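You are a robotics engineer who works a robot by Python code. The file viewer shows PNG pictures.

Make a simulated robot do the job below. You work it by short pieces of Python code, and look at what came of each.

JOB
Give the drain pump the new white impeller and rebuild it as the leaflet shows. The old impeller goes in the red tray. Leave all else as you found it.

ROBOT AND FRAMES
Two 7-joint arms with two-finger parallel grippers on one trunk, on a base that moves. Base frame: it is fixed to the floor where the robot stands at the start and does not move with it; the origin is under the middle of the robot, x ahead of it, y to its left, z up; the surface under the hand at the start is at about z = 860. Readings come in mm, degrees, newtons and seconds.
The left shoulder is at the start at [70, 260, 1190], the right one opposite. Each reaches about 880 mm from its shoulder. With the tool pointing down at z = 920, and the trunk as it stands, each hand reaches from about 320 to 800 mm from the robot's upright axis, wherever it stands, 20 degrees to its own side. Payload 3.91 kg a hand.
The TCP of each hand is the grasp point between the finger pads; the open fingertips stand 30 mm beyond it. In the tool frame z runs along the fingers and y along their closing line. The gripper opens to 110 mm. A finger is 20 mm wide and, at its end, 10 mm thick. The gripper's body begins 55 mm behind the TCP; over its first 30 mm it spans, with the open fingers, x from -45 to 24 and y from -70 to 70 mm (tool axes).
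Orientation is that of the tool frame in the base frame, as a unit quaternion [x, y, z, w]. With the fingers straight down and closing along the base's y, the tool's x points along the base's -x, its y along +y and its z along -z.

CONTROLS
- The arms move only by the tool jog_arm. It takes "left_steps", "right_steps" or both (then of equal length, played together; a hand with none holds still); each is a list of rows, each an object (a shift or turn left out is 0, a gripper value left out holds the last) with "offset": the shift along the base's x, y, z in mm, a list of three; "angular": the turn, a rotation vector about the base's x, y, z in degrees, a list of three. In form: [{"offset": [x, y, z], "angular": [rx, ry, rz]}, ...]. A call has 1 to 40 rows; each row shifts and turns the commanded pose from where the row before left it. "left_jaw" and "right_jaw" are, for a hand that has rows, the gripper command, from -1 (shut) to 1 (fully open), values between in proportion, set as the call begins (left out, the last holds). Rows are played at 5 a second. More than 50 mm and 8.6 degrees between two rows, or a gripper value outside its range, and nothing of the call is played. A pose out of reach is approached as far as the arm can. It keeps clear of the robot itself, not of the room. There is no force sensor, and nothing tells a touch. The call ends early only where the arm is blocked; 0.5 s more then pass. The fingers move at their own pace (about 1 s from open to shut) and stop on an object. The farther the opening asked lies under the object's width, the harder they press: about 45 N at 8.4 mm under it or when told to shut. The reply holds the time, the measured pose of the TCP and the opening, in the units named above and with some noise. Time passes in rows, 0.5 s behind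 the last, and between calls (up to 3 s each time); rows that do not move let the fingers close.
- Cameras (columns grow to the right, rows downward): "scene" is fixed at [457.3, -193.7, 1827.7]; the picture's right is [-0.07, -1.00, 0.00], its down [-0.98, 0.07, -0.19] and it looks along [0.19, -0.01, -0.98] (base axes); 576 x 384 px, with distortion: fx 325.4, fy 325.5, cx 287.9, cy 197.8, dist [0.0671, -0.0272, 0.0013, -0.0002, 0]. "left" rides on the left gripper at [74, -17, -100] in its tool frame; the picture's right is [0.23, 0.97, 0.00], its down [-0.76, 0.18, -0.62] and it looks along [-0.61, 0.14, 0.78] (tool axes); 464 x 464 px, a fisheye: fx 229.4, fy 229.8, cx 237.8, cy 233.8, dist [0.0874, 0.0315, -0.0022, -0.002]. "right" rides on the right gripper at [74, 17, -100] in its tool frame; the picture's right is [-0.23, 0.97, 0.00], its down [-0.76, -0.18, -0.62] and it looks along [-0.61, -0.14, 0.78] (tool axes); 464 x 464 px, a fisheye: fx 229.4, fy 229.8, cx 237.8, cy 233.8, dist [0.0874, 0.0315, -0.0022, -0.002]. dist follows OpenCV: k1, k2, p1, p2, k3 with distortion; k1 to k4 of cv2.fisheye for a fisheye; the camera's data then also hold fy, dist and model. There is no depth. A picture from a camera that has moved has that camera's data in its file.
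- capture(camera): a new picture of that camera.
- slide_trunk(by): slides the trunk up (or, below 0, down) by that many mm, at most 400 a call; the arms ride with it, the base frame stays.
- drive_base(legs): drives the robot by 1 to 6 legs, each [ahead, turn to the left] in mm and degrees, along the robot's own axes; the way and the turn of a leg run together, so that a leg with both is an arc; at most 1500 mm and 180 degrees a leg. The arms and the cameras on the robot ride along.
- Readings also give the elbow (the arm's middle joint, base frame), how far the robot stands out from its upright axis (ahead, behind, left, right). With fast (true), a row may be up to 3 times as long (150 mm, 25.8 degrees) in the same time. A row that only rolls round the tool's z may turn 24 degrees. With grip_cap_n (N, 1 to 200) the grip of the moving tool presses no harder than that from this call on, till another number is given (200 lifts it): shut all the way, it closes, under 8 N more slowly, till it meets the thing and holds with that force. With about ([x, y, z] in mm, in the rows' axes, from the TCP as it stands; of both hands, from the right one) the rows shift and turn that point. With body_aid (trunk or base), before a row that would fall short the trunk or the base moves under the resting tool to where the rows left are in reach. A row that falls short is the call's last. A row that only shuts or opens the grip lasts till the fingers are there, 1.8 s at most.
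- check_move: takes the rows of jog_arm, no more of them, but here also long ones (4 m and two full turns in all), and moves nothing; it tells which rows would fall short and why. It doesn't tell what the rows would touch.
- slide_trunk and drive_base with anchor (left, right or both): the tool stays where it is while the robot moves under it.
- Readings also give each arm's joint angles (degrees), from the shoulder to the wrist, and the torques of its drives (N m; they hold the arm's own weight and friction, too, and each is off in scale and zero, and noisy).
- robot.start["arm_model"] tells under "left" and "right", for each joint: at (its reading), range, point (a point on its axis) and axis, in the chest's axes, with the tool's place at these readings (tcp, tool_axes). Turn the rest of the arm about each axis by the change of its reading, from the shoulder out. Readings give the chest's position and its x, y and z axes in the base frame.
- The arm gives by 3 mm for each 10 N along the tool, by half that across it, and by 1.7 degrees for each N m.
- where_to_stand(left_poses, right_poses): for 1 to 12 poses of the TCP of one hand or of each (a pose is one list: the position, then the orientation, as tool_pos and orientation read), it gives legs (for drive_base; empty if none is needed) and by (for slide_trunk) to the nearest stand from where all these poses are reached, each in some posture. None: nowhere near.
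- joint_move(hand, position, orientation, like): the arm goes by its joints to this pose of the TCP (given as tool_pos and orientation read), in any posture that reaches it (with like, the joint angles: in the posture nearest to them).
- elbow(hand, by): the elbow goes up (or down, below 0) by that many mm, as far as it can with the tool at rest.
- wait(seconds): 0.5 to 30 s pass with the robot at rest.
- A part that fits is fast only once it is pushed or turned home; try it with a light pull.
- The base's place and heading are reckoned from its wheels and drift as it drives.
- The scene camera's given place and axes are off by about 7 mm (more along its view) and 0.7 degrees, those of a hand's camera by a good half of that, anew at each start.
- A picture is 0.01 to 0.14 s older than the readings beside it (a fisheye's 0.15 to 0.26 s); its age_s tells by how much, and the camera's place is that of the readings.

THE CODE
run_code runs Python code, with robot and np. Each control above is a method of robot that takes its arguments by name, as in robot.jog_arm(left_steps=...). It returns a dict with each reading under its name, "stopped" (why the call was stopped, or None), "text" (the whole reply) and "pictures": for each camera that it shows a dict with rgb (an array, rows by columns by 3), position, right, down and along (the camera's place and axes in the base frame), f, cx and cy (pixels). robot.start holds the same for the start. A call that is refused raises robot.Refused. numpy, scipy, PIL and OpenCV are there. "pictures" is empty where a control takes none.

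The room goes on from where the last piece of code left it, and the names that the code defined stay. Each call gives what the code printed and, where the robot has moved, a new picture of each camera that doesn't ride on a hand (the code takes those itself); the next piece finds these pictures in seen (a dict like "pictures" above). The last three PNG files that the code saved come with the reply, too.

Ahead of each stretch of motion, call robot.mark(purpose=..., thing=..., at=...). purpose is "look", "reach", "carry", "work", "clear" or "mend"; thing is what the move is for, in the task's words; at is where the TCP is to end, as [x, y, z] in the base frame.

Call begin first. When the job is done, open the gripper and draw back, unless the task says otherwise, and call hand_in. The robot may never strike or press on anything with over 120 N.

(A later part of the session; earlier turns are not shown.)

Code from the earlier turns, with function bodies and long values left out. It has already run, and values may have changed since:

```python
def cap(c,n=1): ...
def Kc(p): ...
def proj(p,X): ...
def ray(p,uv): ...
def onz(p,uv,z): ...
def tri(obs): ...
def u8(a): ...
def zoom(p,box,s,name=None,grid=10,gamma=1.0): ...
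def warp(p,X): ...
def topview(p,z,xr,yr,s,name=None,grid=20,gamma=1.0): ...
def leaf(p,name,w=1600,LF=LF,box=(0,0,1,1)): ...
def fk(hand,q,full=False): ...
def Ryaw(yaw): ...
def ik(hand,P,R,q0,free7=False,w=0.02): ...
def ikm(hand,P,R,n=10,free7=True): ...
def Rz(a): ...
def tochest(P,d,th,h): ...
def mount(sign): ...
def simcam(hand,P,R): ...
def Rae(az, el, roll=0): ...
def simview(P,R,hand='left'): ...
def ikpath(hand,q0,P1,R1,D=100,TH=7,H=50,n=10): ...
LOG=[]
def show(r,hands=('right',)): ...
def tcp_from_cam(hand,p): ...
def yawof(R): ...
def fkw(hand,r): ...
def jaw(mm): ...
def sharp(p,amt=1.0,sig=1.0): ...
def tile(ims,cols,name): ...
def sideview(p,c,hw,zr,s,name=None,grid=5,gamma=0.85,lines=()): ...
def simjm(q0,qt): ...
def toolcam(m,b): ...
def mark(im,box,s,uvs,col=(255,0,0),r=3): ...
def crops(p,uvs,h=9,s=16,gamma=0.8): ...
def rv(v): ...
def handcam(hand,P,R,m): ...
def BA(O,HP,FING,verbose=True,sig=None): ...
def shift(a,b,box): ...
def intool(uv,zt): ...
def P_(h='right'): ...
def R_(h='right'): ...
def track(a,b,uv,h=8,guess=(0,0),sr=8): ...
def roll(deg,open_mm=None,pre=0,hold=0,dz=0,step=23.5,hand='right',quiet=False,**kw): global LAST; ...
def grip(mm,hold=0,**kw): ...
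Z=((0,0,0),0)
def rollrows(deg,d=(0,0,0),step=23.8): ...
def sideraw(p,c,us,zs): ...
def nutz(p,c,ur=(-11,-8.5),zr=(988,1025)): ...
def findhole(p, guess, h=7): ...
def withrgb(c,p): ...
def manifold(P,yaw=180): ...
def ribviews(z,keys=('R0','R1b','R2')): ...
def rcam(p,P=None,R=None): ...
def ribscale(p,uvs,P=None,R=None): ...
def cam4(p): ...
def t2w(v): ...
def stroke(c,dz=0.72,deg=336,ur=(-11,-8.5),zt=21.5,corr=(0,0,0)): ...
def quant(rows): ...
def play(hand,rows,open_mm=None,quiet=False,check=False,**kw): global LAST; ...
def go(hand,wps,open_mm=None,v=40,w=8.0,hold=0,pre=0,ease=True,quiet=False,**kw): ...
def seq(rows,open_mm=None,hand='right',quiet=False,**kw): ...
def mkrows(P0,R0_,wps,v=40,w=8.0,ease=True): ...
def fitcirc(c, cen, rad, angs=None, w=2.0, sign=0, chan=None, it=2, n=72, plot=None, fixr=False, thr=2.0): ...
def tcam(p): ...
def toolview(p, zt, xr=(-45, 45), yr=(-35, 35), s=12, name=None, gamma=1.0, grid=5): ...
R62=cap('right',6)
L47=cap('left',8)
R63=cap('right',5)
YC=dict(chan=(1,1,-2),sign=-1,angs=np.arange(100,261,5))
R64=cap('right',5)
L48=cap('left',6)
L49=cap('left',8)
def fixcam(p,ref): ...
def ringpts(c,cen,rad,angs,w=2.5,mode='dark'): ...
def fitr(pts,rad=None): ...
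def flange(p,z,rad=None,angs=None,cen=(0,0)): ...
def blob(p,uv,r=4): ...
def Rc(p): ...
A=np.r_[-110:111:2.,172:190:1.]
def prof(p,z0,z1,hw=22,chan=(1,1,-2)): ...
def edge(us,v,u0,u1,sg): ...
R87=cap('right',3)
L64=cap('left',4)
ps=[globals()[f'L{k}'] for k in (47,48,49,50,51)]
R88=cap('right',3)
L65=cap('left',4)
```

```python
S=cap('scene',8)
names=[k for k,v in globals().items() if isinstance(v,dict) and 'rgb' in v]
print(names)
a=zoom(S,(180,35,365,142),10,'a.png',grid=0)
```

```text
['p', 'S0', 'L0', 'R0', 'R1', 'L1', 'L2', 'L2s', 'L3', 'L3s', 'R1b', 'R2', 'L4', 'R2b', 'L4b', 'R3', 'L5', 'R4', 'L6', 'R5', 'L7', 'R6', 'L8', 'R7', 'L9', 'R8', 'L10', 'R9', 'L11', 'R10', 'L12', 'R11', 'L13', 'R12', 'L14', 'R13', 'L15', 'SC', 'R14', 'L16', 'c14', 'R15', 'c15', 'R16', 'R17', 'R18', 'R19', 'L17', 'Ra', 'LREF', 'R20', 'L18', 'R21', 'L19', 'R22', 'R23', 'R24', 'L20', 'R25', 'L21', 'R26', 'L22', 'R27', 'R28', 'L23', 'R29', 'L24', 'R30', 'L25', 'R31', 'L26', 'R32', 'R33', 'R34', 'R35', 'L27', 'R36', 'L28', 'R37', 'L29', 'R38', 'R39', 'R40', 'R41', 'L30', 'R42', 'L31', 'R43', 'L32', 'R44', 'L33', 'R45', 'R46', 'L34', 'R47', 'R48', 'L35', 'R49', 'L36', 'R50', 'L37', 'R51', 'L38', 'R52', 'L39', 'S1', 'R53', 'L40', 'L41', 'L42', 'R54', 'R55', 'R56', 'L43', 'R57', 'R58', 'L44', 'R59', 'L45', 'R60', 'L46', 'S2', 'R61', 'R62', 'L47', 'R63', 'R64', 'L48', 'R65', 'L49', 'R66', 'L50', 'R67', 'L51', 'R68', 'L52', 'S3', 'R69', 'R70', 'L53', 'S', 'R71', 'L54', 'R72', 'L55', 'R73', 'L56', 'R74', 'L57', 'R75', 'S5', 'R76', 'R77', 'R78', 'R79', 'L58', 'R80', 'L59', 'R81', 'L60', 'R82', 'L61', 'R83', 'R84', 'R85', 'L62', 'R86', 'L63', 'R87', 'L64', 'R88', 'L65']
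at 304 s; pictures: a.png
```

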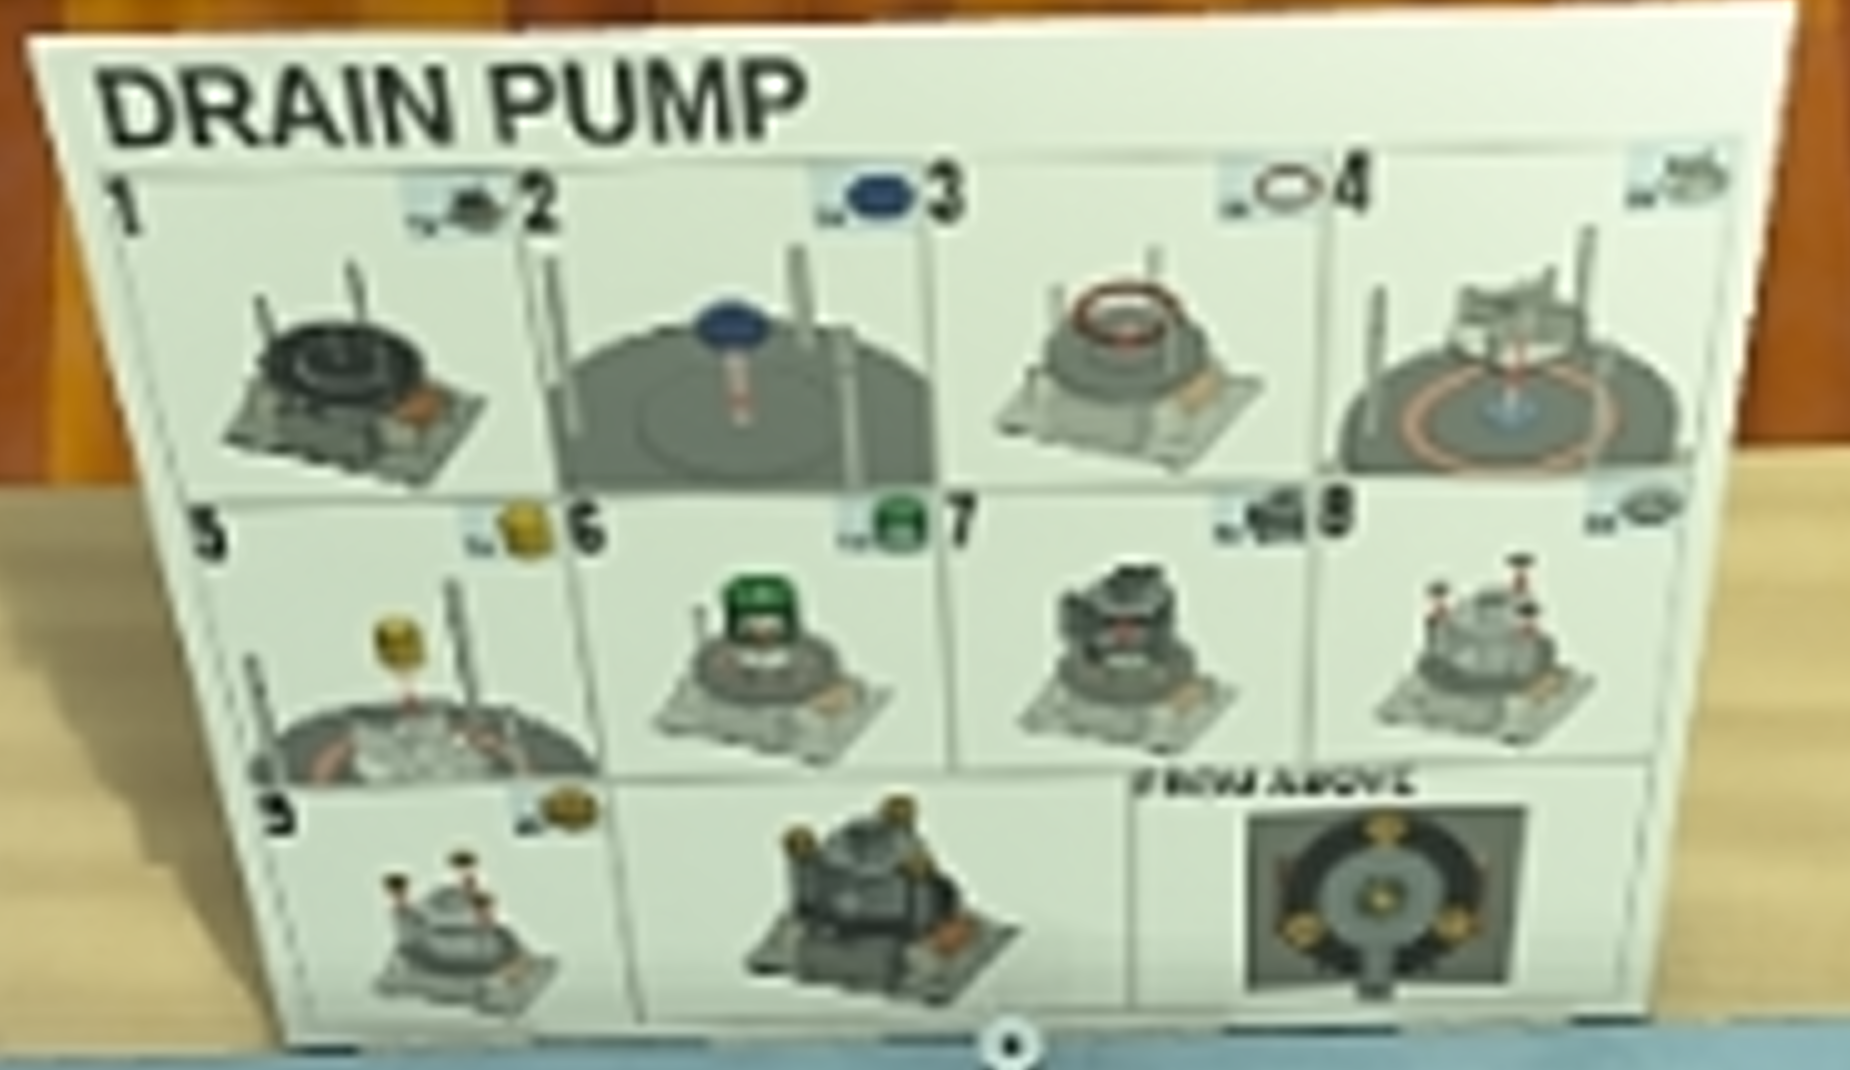

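```python
robot.mark(purpose='work',thing='yellow cap pressed home',at=[541.7,-185.0,996])
r=seq([((0,0,-3),0),((0,0,-3),0),((0,0,-3),0),((0,0,-2),0),((0,0,-1.7),0),Z,Z])
R89=cap('right',3); L66=cap('left',4)
print(flange(R89,63,rad=64.7,angs=A),fitcirc(tcam(R89),(0,0,18.9),7.3,w=3,fixr=True,**YC))
r=seq([((0,0,3.5),0),((0,0,3.5),0),((0,0,2.5),0),((0,0,1.2),0),((0,0,0.7),0),Z,Z])
R90=cap('right',3); L67=cap('left',4)
print(flange(R90,64,rad=64.7,angs=A),fitcirc(tcam(R90),(0,0,18.9),7.3,w=3,fixr=True,**YC))
tile([sideview(sharp(cam4(p),.8),(541.5,-184.5),20,(950,997),12,gamma=.9,lines=(958.5,977.3)) for p in (L49,L65,L66,L67)],4,'a.png')
```

```text
cmd [541.7, -185.0, 986.8] right t 305.8 [542.5, -185.5, 997.6] yaw 105.7 z [0.009, -0.002, -1.0] open 14.1 q [111.9, 36.0, -116.7, 130.2, -68.7, 4.8, 82.4] tq [10.21, -2.54, 0.92, -0.81, 1.08, -0.08, 0.11]
(array([-1.62, -0.55, 64.  , 63.1 ]), np.float64(0.18)) (array([-1.19, -0.15, 18.9 ]), 7.3, 24, 33)
cmd [541.7, -185.0, 998.2] right t 307.3 [542.0, -184.5, 1000.3] yaw 105.5 z [0.0, -0.0, -1.0] open 14.1 q [113.2, 35.8, -117.6, 130.6, -67.8, 5.6, 82.6] tq [17.99, -1.61, 4.65, -1.42, 0.19, 0.09, 0.09]
(array([-1.4 , -0.82, 64.01, 66.12]), np.float64(0.19)) (array([-1.11, -0.19, 18.9 ]), 7.3, 20, 33)
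at 307 s; pictures: scene, a.png
```

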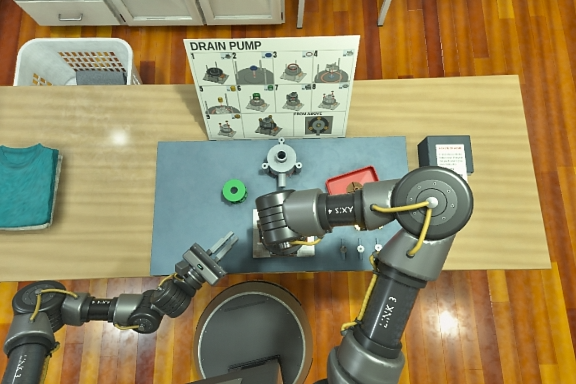

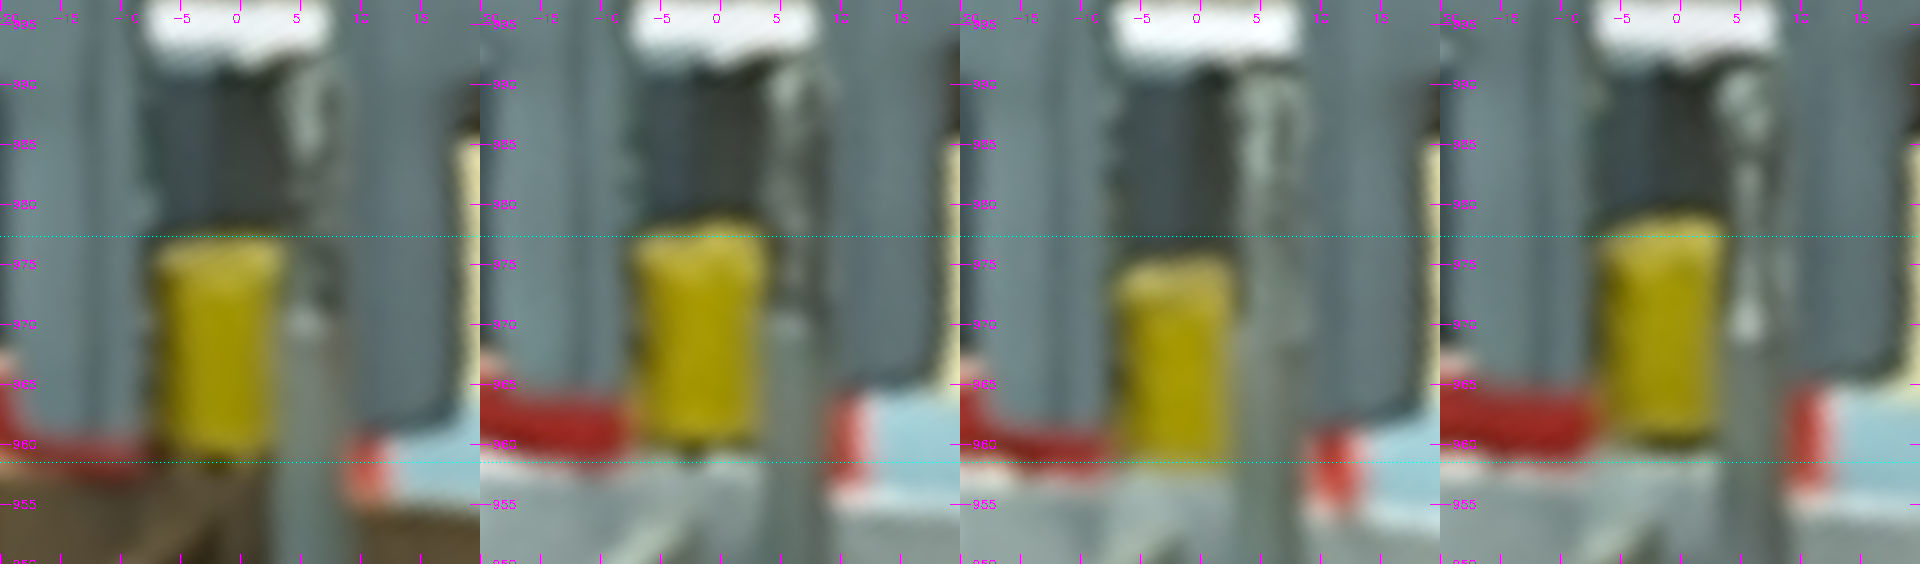

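```python
R91=cap('right',4); L68=cap('left',4)
print(flange(R91,64,rad=64.7,angs=A))
print(R91['read'][-1])
# free relation between commanded z and measured flange distance at the pump
for k,c in ((71,977.5),(72,977.5),(73,993.5),(79,1015),(80,1007),(81,977.8),(63,995),(64,995),(65,997.6),(66,1000),(67,1009),(85,1009),(86,1001.5),(87,990),(88,999.5),(89,986.8),(90,998.2),(91,998.2)):
    p=globals()[f'R{k}']; f=flange(p,c-933,rad=64.7,angs=A if k in (63,64,65,66,67) or k>=85 else None)
    print(k,c,f[0][[0,1,3]],round(f[0][3]-(c-933),2), np.round(p['position'],1))
tile([sideview(sharp(cam4(p),.8),(541.5,-184.5),20,(950,997),12,gamma=.9,lines=(958.5,977.3)) for p in (L67,L68)],2,'a.png')
```

```text
(array([-1.4 , -0.83, 64.  , 66.17]), np.float64(0.21))
{'stopped': None, 'taken': ''}
71 977.5 [-1.18 -0.2  45.61] 1.11 [ 520.4 -258.5 1079. ]
72 977.5 [-1.23 -0.61 45.35] 0.85 [ 520.  -258.6 1078.8]
73 993.5 [-1.5  -0.01 60.47] -0.03 [ 521.1 -259.  1093.5]
79 1015 [-1.53 -0.19 81.36] -0.64 [ 522.  -259.  1115.7]
80 1007 [-1.55  0.34 73.85] -0.15 [ 521.2 -257.8 1107.5]
81 977.8 [-1.46 -0.23 47.35] 2.55 [ 519.9 -257.5 1082.1]
63 995 [-0.45 -0.22 61.65] -0.35 [ 547.1 -262.  1095.1]
64 995 [-0.93 -0.43 62.01] 0.01 [ 546.6 -261.9 1095. ]
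65 997.6 [-0.93 -0.41 62.09] -2.51 [ 546.7 -261.9 1095.2]
66 1000 [-0.8  -0.3  66.99] -0.01 [ 546.5 -260.8 1101.9]
67 1009 [-1.45 -1.73 75.24] -0.76 [ 547.3 -262.3 1109.8]
85 1009 [-1.46 -0.01 76.08] 0.08 [ 546.3 -262.5 1110.6]
86 1001.5 [-1.54 -0.33 69.07] 0.57 [ 545.4 -261.1 1102.9]
87 990 [-1.89  0.17 63.21] 6.21 [ 545.8 -262.7 1097.9]
88 999.5 [-1.73 -0.81 66.  ] -0.5 [ 544.7 -262.1 1101. ]
89 986.8 [-1.79 -0.57 62.09] 8.29 [ 544.9 -261.4 1096.9]
90 998.2 [-1.4  -0.81 66.16] 0.96 [ 545.4 -262.5 1100.1]
91 998.2 [-1.4  -0.81 66.16] 0.96 [ 545.4 -262.5 1100.1]
at 307 s; pictures: a.png
```

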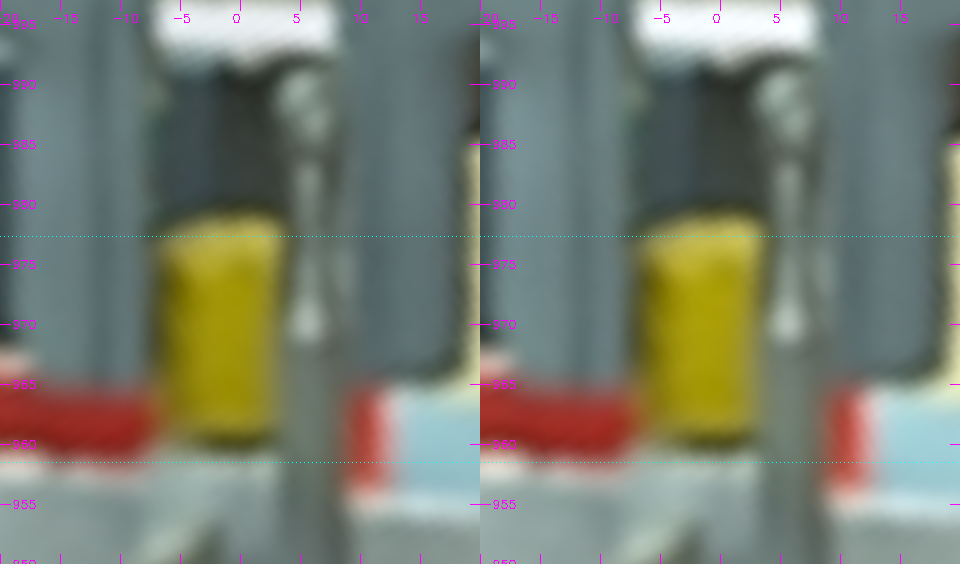

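```python
def captop(p):
    c=cam4(p); cc=(541.5,-184.5); d=np.array(cc)-c['position'][:2]; d/=np.linalg.norm(d); e=np.array([d[1],-d[0]])
    us=np.arange(-5,1.5,0.25); zs=np.arange(950,995,0.05); U,ZZ=np.meshgrid(us,zs)
    v=(warp(c,np.stack([cc[0]+U*e[0],cc[1]+U*e[1],ZZ],-1))@np.array([1,1,0.])).mean(1)
    from scipy.ndimage import gaussian_filter1d
    g=gaussian_filter1d(v,10,order=1); m=(zs>973)
    return round(float(zs[m][g[m].argmin()]),2)
print('orig',[captop(p) for p in (L47,L48,L49)],'pressed',captop(L64),captop(L66),'now',captop(L68))
robot.mark(purpose='work',thing='yellow cap pressed home',at=[541.9,-184.9,996.5])
d=t2w((0,-0.4)); ST=[]
for k,dz_ in enumerate((-1.5,-1.5,-1.5,-2,-2)):
    o=(d[0],d[1],dz_) if k==0 else (0,0,dz_)
    r=seq([(o,0),Z],quiet=True); a=cap('right',2); b=cap('left',3); ST.append((a,b))
    print('cmd %.1f'%P_()[2],r['right_tool_pos'],r['right_joint torques'],flange(a,64,rad=64.7,angs=A)[0][[0,1,3]],captop(b),b['sh'])
tile([sideview(sharp(cam4(b),.8),(541.5,-184.5),16,(950,997),12,gamma=.9,lines=(958.5,977.3)) for a,b in ST],5,'a.png')
```

```text
orig [976.95, 976.85, 977.1] pressed 975.8 975.15 now 978.55
cmd 996.7 [543.0, -185.4, 997.7] [17.52, -2.55, 4.74, -1.62, 0.4, -0.12, 0.11] [-1.72 -0.69 65.17] 977.8 [-0.91  0.13]
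cmd 995.2 [541.2, -185.1, 996.6] [17.19, -1.66, 4.51, -0.73, 0.54, 0.13, 0.14] [-1.25 -0.32 64.18] 976.8 [-0.9   0.14]
cmd 993.7 [541.3, -185.1, 996.5] [15.55, -2.2, 3.76, -1.29, 0.46, -0.04, 0.1] [-1.25 -0.65 63.43] 976.0 [-0.79  0.11]
cmd 991.7 [541.3, -185.1, 996.4] [15.01, -2.53, 3.15, -1.14, 0.53, -0.01, 0.06] [-1.23 -0.58 63.26] 975.75 [-1.11 -0.1 ]
cmd 989.7 [541.2, -185.2, 996.3] [12.0, -2.16, 1.72, -0.57, 0.4, 0.02, 0.12] [-1.22 -0.51 63.17] 975.7 [-1.33 -0.21]
at 310 s; pictures: scene, a.png
```

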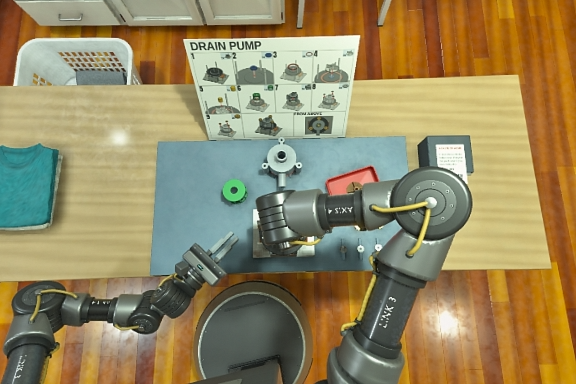

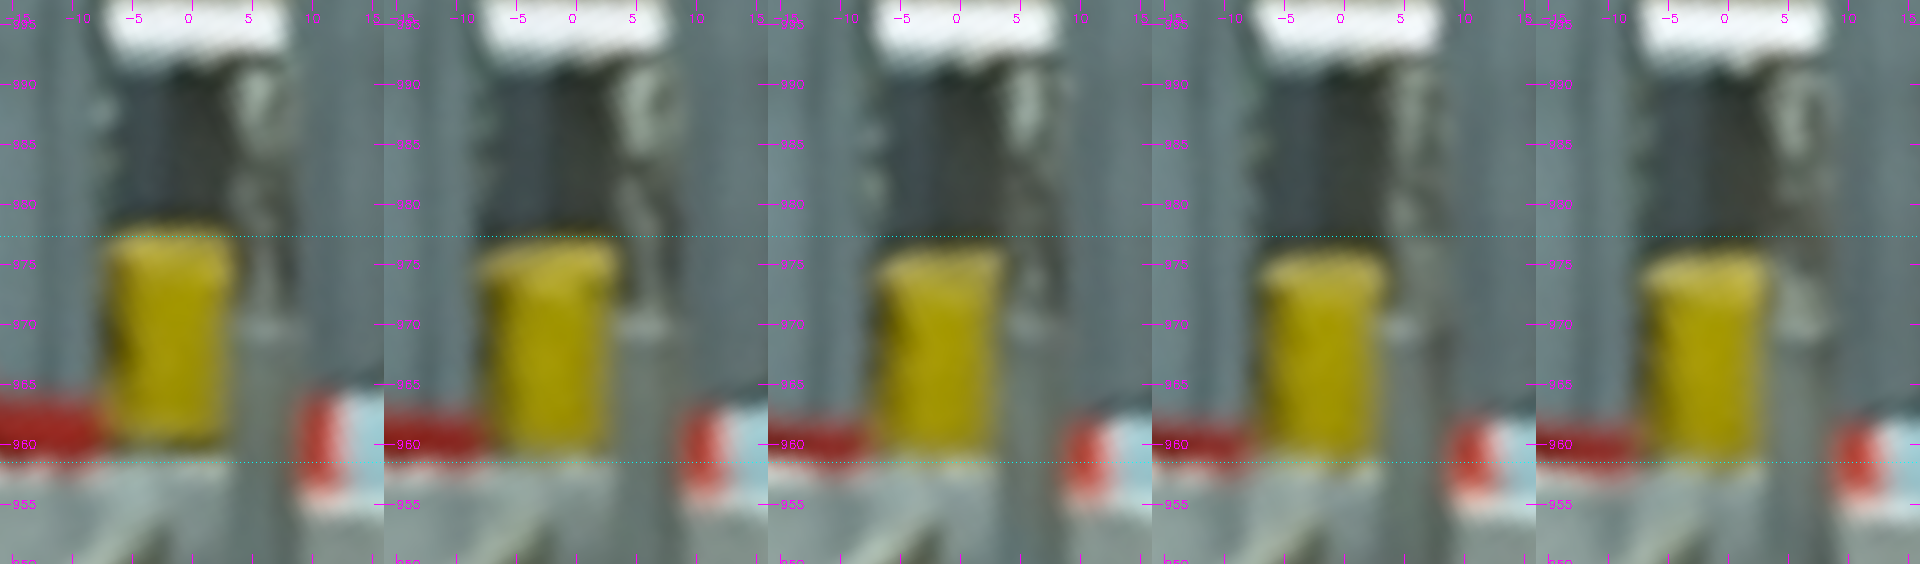

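```python
r=seq([((0,0,1.8),0),((0,0,1.6),0),((0,0,1.2),0),Z],quiet=True); a=cap('right',2); b=cap('left',3); ST.append((a,b))
print('cmd %.1f'%P_()[2],r['right_tool_pos'],r['right_opening'],r['right_joint torques'],flange(a,64,rad=64.7,angs=A)[0][[0,1,3]],captop(b),b['sh'])
robot.mark(purpose='work',thing='yellow cap, light pull to try it',at=[541.9,-184.9,1000.5])
r=seq([Z,Z,((0,0,1.5),0),((0,0,1.5),0),((0,0,1.5),0),((0,0,1.5),0),Z],open_mm=0,grip_cap_n=2,quiet=True); a=cap('right',2); b=cap('left',3); ST.append((a,b))
print('cmd %.1f'%P_()[2],r['right_tool_pos'],r['right_opening'],r['right_joint torques'],flange(a,66,rad=64.7,angs=A)[0][[0,1,3]],captop(b),b['sh'])
tile([sideview(sharp(cam4(b),.8),(541.5,-184.5),20,(950,997),12,gamma=.9,lines=(958.5,977.3)) for a,b in ST[-3:]],3,'a.png')
```

```text
cmd 994.3 [541.4, -185.2, 996.5] 14.1 [15.42, -2.51, 3.84, -1.38, 0.32, 0.02, 0.04] [-1.19 -0.48 63.42] 975.65 [-1.03 -0.19]
cmd 1000.3 [542.3, -185.7, 1000.9] 15.3 [17.97, -1.57, 4.74, -1.3, 0.11, 0.01, 0.11] [-1.41 -0.26 65.91] 978.2 [-0.97  0.15]
at 312 s; pictures: scene, a.png
```

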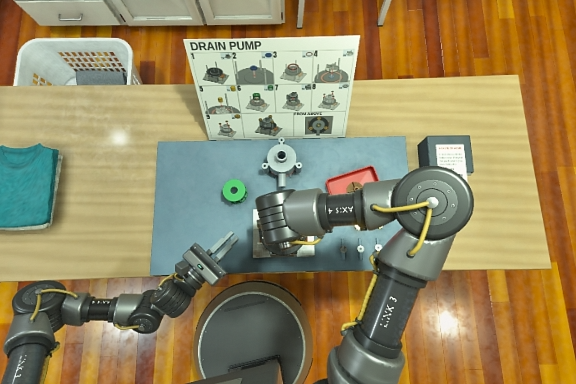

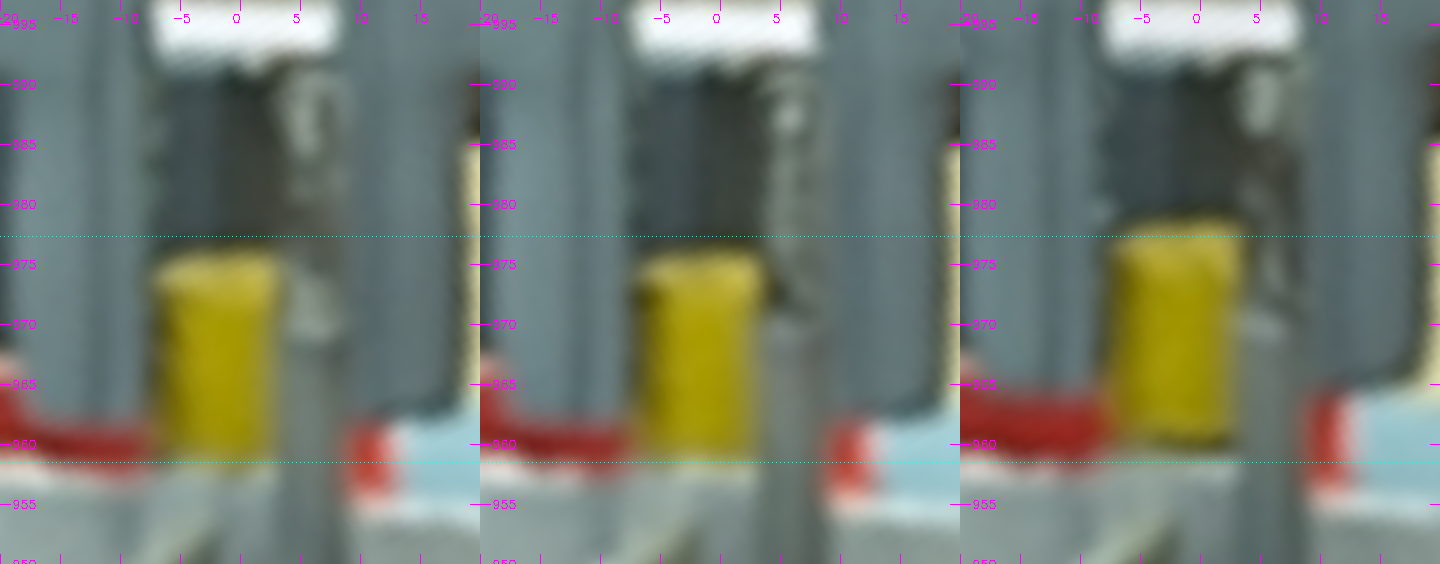

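```python
r=seq([((0,0,1.2),0),((0,0,1.2),0),((0,0,1.1),0),Z],quiet=True); a=cap('right',2); b=cap('left',3); ST.append((a,b))
print('cmd %.1f'%P_()[2],r['right_tool_pos'],r['right_opening'],r['right_joint torques'],flange(a,69,rad=64.7,angs=A)[0][[0,1,3]],captop(b),b['sh'])
tile([sideview(sharp(cam4(b),.8),(541.5,-184.5),20,(950,997),12,gamma=.9,lines=(958.5,977.3)) for a,b in ST[-3:]],3,'a.png')
```

```text
cmd 1003.8 [542.6, -185.4, 1003.5] 15.3 [18.06, -1.61, 4.65, -1.36, 0.13, 0.03, 0.09] [-1.72  0.05 69.91] 982.1 [-0.91  0.12]
at 313 s; pictures: scene, a.png
```

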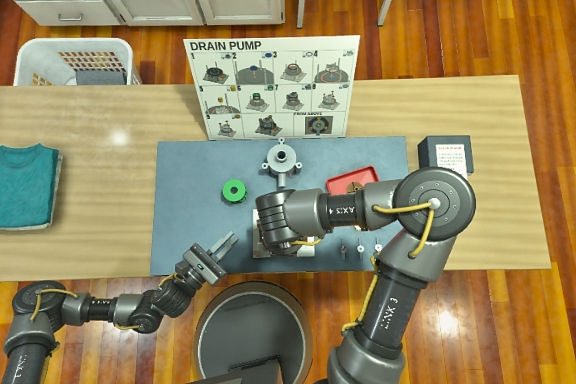

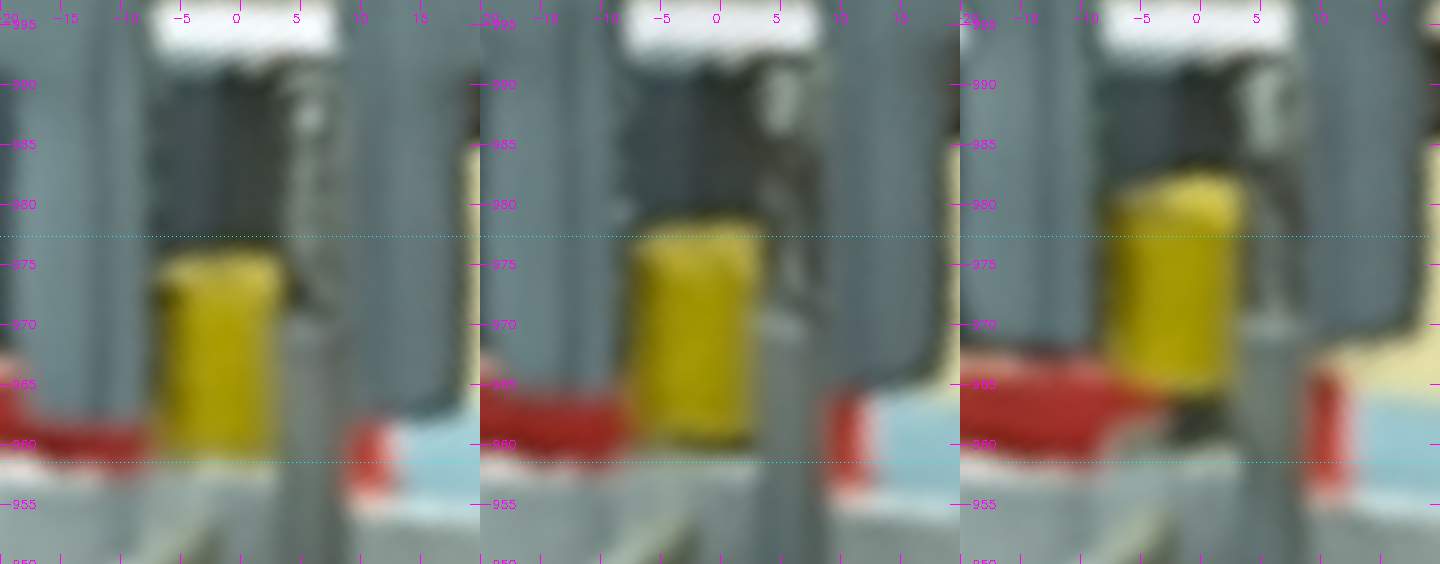

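```python
robot.mark(purpose='mend',thing='yellow cap, pushed on afresh',at=[541.9,-184.9,996.5])
def st(r,z):
    a=cap('right',2); b=cap('left',3); ST.append((a,b))
    print('cmd %.1f'%P_()[2],r['right_tool_pos'],r['right_opening'],r['right_joint torques'],flange(a,z,rad=64.7,angs=A)[0][[0,1,3]],captop(b),b['sh'])
r=seq([Z,((0,0,2),0),((0,0,2.5),0),((0,0,1.7),0),Z],open_mm=0,grip_cap_n=200,quiet=True); st(r,77)
n0=len(ST)
r=seq([((0,0,-2),0),((0,0,-2.5),0),((0,0,-2.5),0),Z],quiet=True); st(r,70)
assert r['right_joint torques'][2]>4.0
for dz_ in (-2,-1.5,-1.5,-1.5):
    r=seq([((0,0,dz_),0),Z],quiet=True); st(r,66)
tile([sideview(sharp(cam4(b),.8),(541.5,-184.5),13,(950,997),12,gamma=.9,lines=(958.5,977.3)) for a,b in ST[n0-1:]],6,'a.png')
```

```text
cmd 1010.0 [543.2, -185.0, 1010.2] 14.7 [17.94, -2.49, 4.63, -2.12, 0.13, 0.03, 0.08] [-1.43  0.06 75.73] 987.85 [-0.85  0.07]
cmd 1003.0 [541.9, -185.5, 1003.2] 14.7 [17.31, -2.28, 4.51, -1.79, 0.32, -0.09, 0.01] [-1.15 -0.23 71.49] 984.55 [-0.83  0.07]
cmd 1001.0 [541.9, -185.6, 1002.9] 14.7 [17.56, -1.96, 4.67, -1.67, 0.26, -0.11, 0.08] [-1.34 -0.42 69.03] 982.2 [-0.93  0.06]
cmd 999.5 [542.6, -184.4, 998.5] 14.7 [17.67, -2.18, 4.65, -1.61, 0.22, -0.08, 0.06] [-1.37 -0.23 67.67] 980.65 [-0.9   0.04]
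cmd 998.0 [541.7, -185.1, 998.0] 14.7 [17.2, -1.83, 4.45, -1.81, 0.2, 0.0, 0.06] [-1.47 -0.54 65.42] 978.1 [-0.82  0.08]
cmd 996.5 [542.6, -185.6, 997.5] 14.7 [17.24, -2.24, 4.31, -1.9, 0.24, -0.13, 0.03] [-1.58 -0.4  64.73] 977.75 [-0.86  0.04]
at 318 s; pictures: scene, a.png
```

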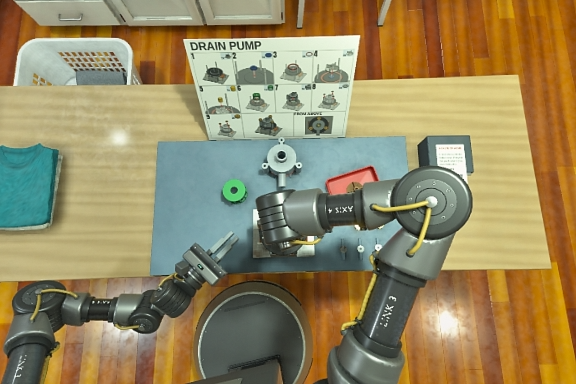

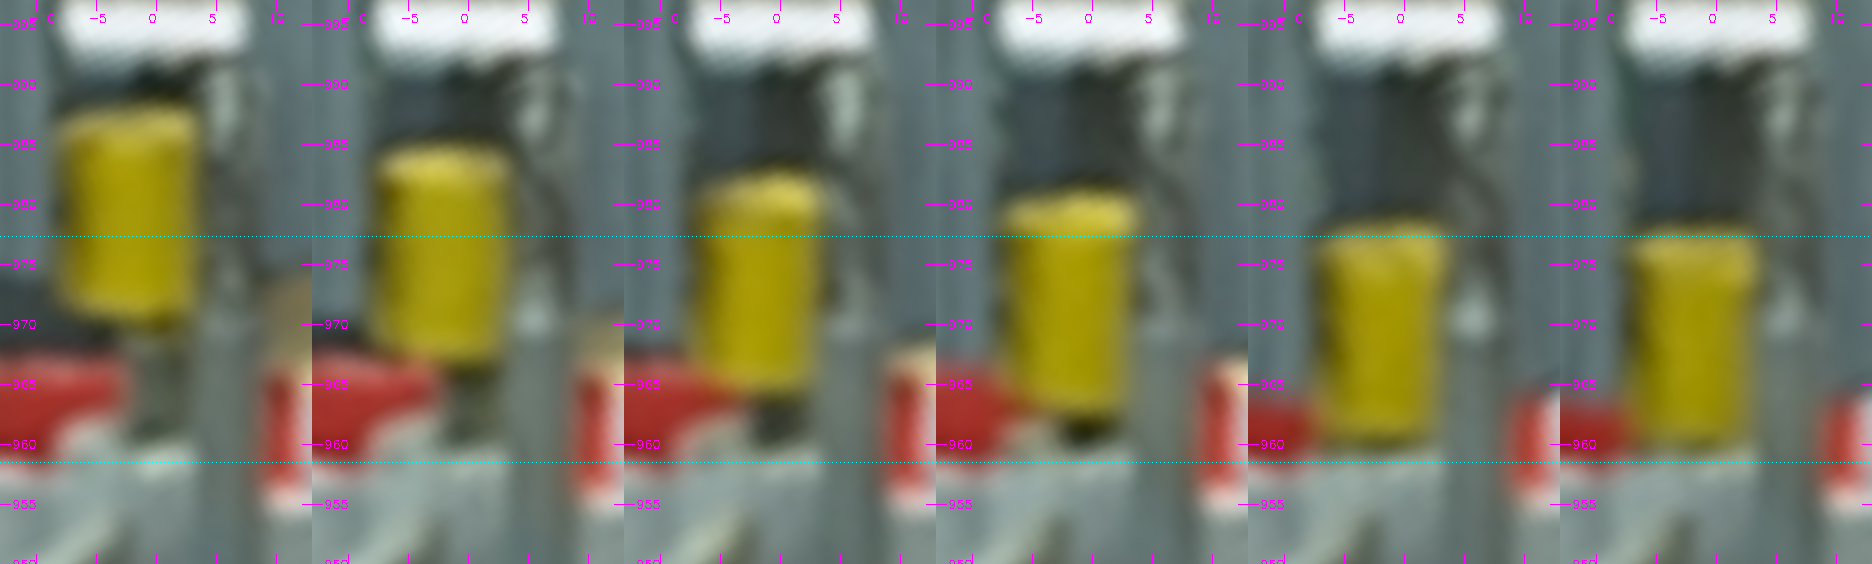

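```python
n0=len(ST)
for dz_ in (-1.5,-1.5):
    r=seq([((0,0,dz_),0),Z],quiet=True); st(r,64)
tile([sideview(sharp(cam4(b),.8),(541.5,-184.5),13,(950,997),12,gamma=.9,lines=(958.5,977.3)) for b in [L48]+[b for a,b in ST[n0-1:]]],4,'a.png')
tile([toolview(p,17,(-15,22),(-15,15),16,gamma=1.2) for p in (R62,R63,R64,ST[-1][0])],4,'b.png')
```

```text
cmd 995.0 [542.0, -185.8, 997.8] 14.7 [16.07, -2.48, 3.73, -1.46, 0.23, -0.15, 0.08] [-1.63 -0.16 63.4 ] 976.3 [-0.89  0.04]
cmd 993.5 [542.0, -185.8, 997.7] 14.7 [14.78, -2.87, 3.32, -1.51, 0.42, -0.25, 0.05] [-1.59 -0.11 63.26] 975.95 [-1.12 -0.1 ]
at 319 s; pictures: scene, a.png, b.png
```

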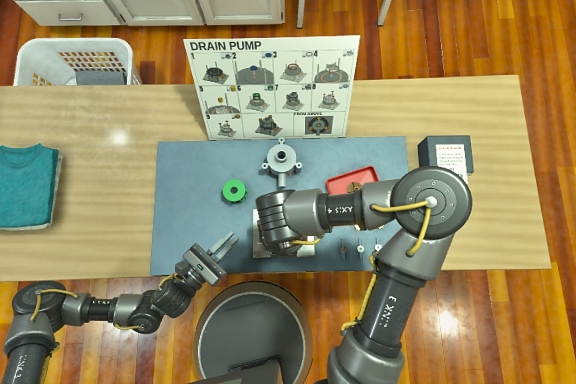

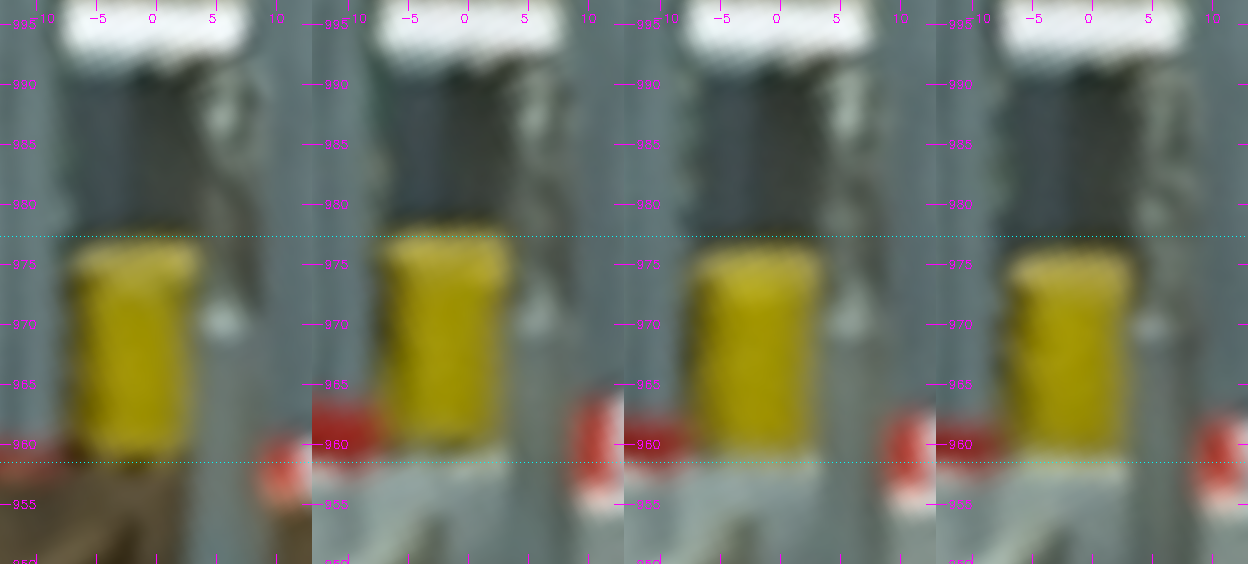

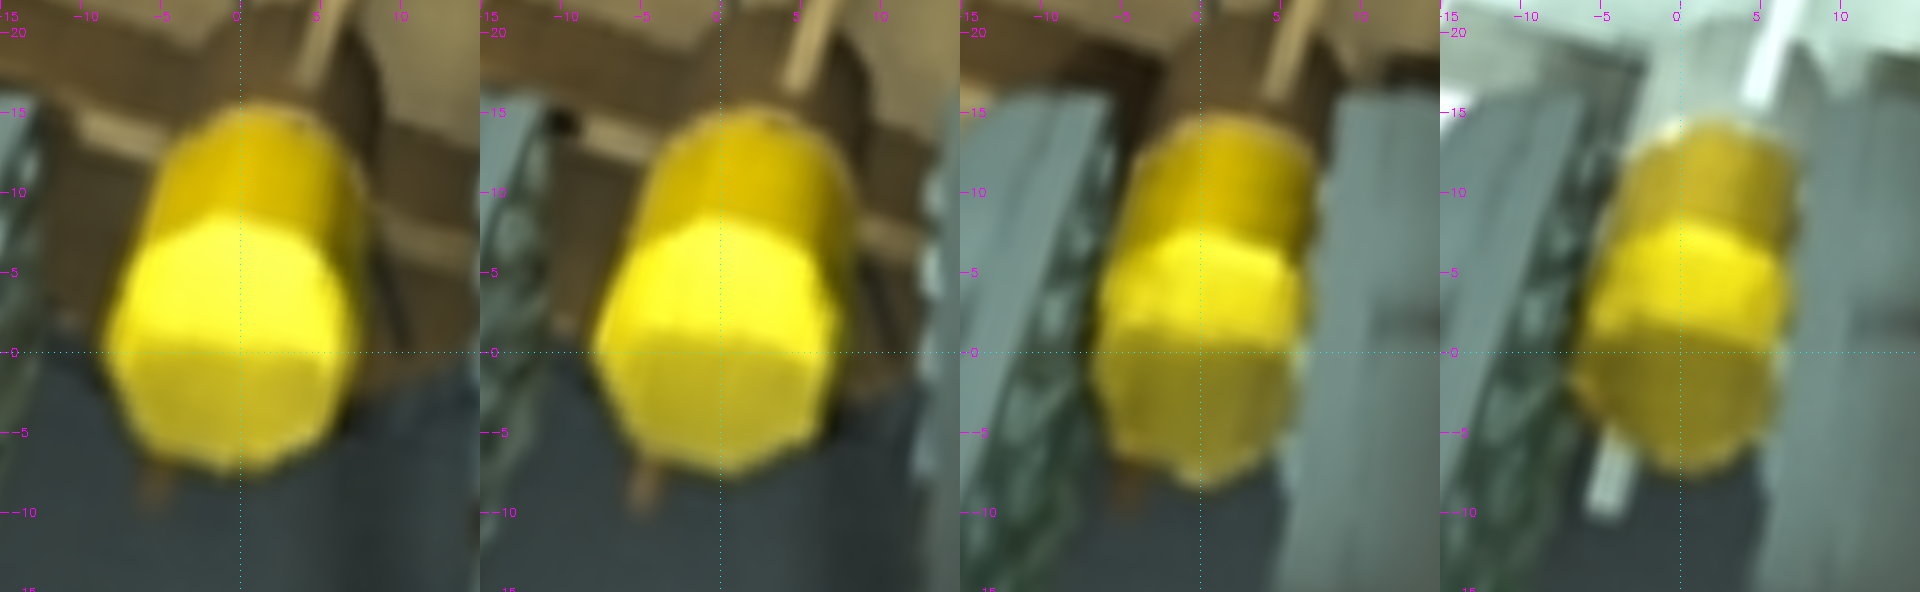

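```python
r=seq([((0,0,-2),0),((0,0,-2),0),Z,Z],quiet=True); st(r,63)
r=seq([((0,0,1.8),0),((0,0,1.8),0),((0,0,1.4),0),((0,0,1.0),0),Z],quiet=True); st(r,63)
for k in range(4):
    r=seq([((0,0,0.9),0),Z],quiet=True); st(r,64)
    fz=flange(ST[-1][0],64,rad=64.7,angs=A)[0][3]
    if fz>64.5 or r['right_joint torques'][2]>4.95: break
```

```text
cmd 989.5 [541.9, -185.7, 997.6] 14.7 [12.69, -2.74, 2.18, -1.32, 0.78, -0.08, 0.07] [-1.61  0.01 63.2 ] 975.45 [-1.77 -0.42]
cmd 995.5 [542.7, -185.1, 997.2] 14.7 [17.07, -2.14, 4.29, -1.3, 0.37, -0.04, 0.14] [-1.72 -0.18 63.76] 976.25 [-1.18 -0.05]
cmd 996.4 [542.7, -185.1, 997.2] 14.7 [17.79, -2.84, 5.12, -1.81, 0.56, 0.08, 0.16] [-1.82 -0.22 64.13] 977.0 [-1.05  0.18]
at 321 s; pictures: scene
```

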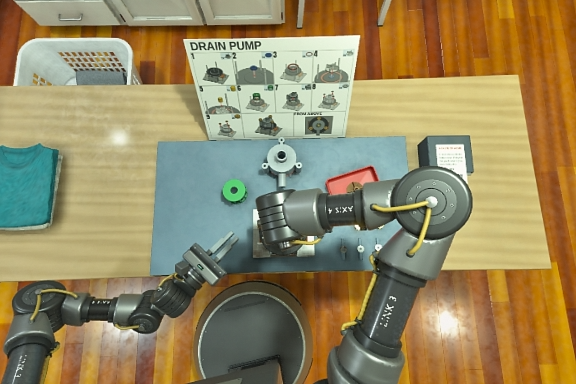

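```python
T=[]
for k in range(3):
    r=robot.wait(seconds=0.5); T.append(r['right_joint torques']); print(r['right_tool_pos'],r['right_joint torques'])
st(r,64)
fr=np.array([l[2]['right_joint torques'] for l in LOG if l[0]=='right' and abs(l[1][0][0]-542)<1 and abs(l[1][0][1]+185)<1 and 997<l[1][0][2]<1016 and l[2]['right_joint torques'][2]<5.3 and l[2]['right_opening']<30 and l[2]['right_opening']>10])
print(fr.mean(0),fr.std(0),len(fr)); print(np.mean(T,0))
```

```text
[542.7, -185.1, 997.2] [17.76, -2.98, 5.3, -1.79, 0.82, -0.14, 0.11]
[542.7, -185.0, 997.2] [17.66, -2.78, 5.25, -1.8, 0.91, -0.24, 0.07]
[542.7, -185.0, 997.2] [17.61, -2.51, 5.3, -1.75, 0.93, -0.22, 0.09]
cmd 996.4 [542.7, -185.0, 997.2] 14.7 [17.61, -2.51, 5.3, -1.75, 0.93, -0.22, 0.09] [-1.87 -0.26 64.08] 977.1 [-1.13  0.16]
[17.66 -1.95  4.6  -1.6   0.19  0.    0.07] [0.33 0.37 0.13 0.31 0.05 0.09 0.03] 13
[17.68 -2.76  5.28 -1.78  0.89 -0.2   0.09]
at 323 s; pictures: scene
```

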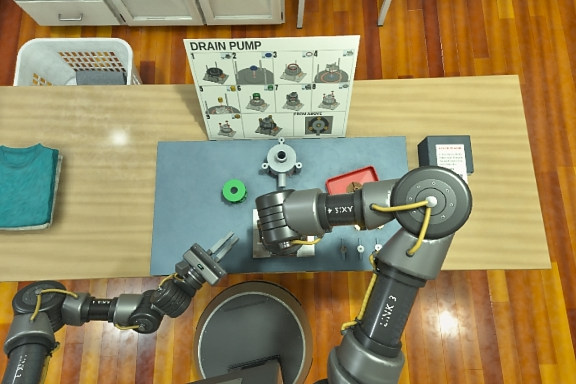

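```python
robot.mark(purpose='clear',thing='yellow cap',at=[541.9,-184.9,996.4])
r=seq([Z,Z],open_mm=26,quiet=True); 
a=cap('right',4); b=cap('left',8); ST.append((a,b)); R92,L69=a,b
print(r['right_tool_pos'],r['right_joint torques'],flange(a,64,rad=64.7,angs=A)[0][[0,1,3]],captop(b),captop(L47),b['sh'],L47['sh'])
tile([sideview(sharp(cam4(p),.8),(541.5,-184.5),18,(950,990),16,gamma=.9,lines=(958.5,977.3)) for p in (L47,L69,ST[-4][1])],3,'a.png')
tile([toolview(p,17,(-15,22),(-15,15),16,gamma=1.2) for p in (R63,R92)],2,'b.png')
```

```text
[541.9, -185.7, 997.2] [17.86, -1.47, 4.63, -1.11, 0.12, -0.09, 0.11] [-0.96  0.35 63.9 ] 977.0 976.95 [-0.87  0.11] [-0.85 -0.01]
at 323 s; pictures: scene, a.png, b.png
```

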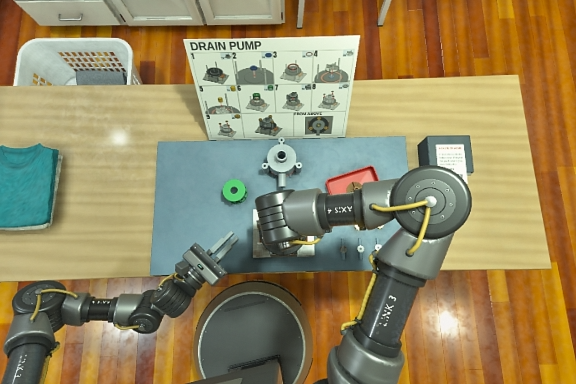

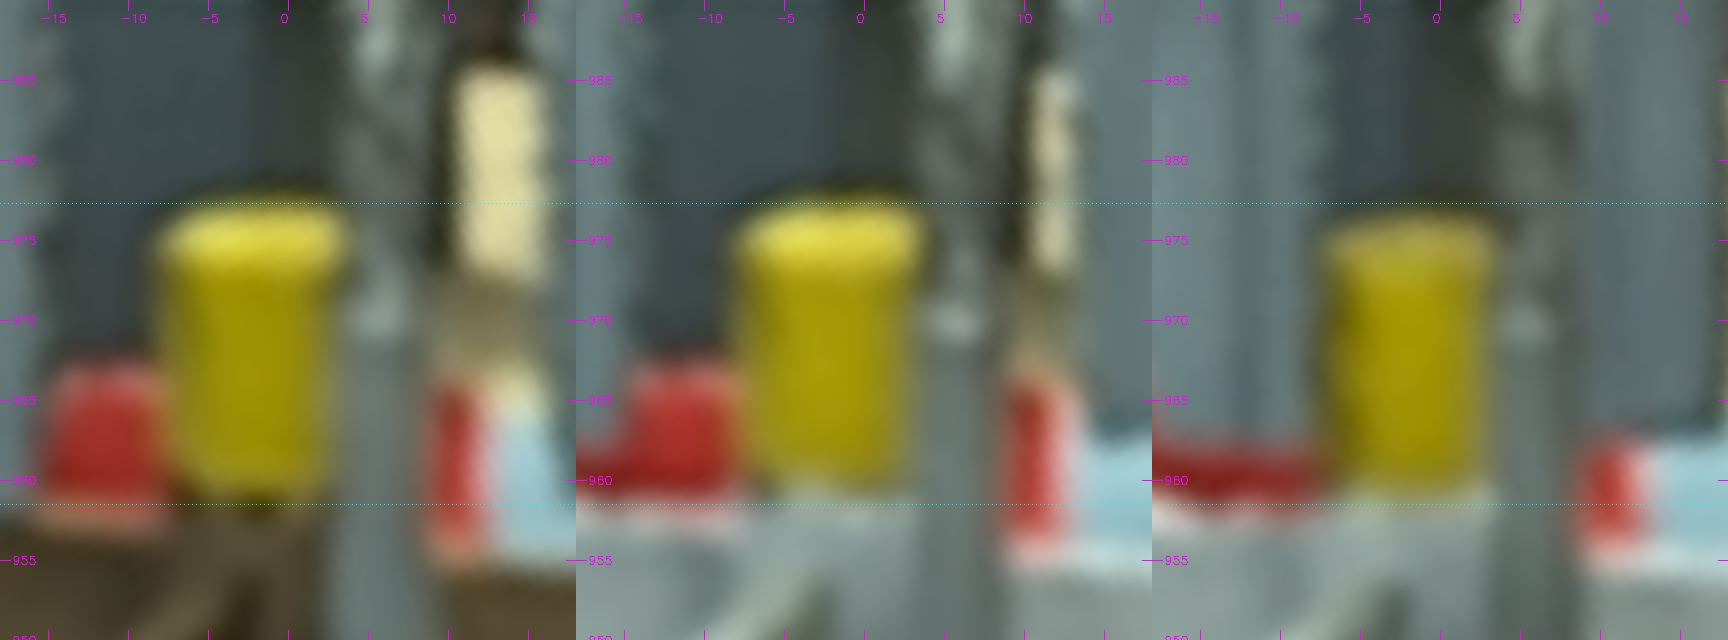

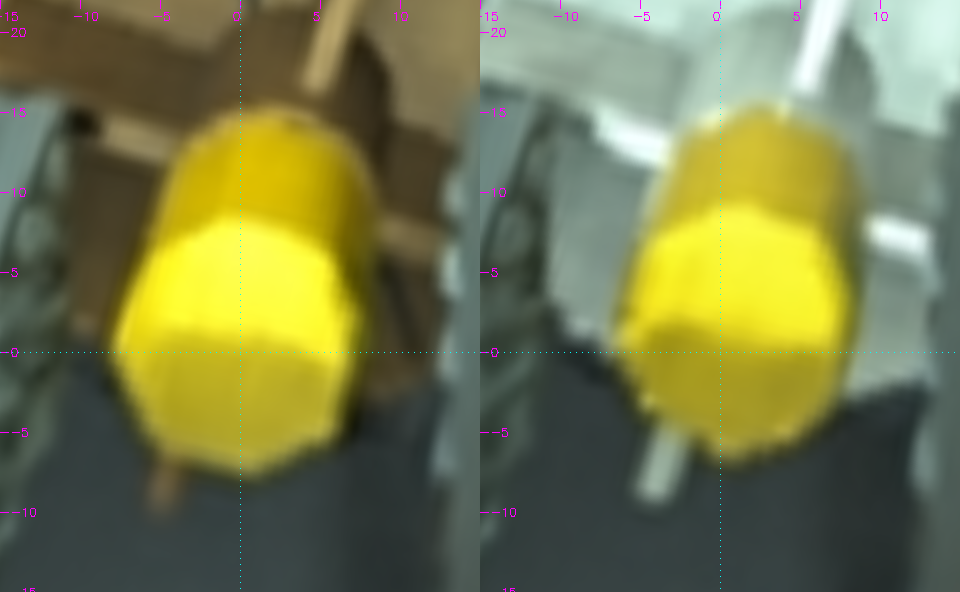

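```python
robot.mark(purpose='work',thing='yellow cap, light pull to try it',at=[541.5,-185.0,1001])
d=t2w((0,0.5))
r=seq([((d[0],d[1],0),0),Z],open_mm=0,grip_cap_n=2,quiet=True)
k=0
while r['right_opening']>16.3 and k<4:
    r=seq([Z],open_mm=0,grip_cap_n=2,quiet=True); k+=1
st(r,64)
r=seq([((0,0,1.0),0),((0,0,1.1),0),((0,0,1.2),0),((0,0,1.2),0),Z],quiet=True); st(r,68)
tile([sideview(sharp(cam4(b),.8),(541.5,-184.5),20,(950,990),14,gamma=.9,lines=(958.5,977.3)) for a,b in ST[-2:]],2,'a.png')
```

```text
cmd 996.4 [542.1, -185.9, 997.0] 15.4 [16.8, -1.83, 4.18, -0.56, 0.33, 0.42, 0.1] [-1.51 -0.14 63.66] 977.15 [-0.61  0.13]
cmd 1000.9 [543.1, -185.7, 999.0] 15.8 [19.92, -1.41, 5.5, -1.84, -0.11, 0.06, 0.04] [-1.5  -0.39 65.68] 977.25 [-0.37  0.31]
at 327 s; pictures: scene, a.png
```

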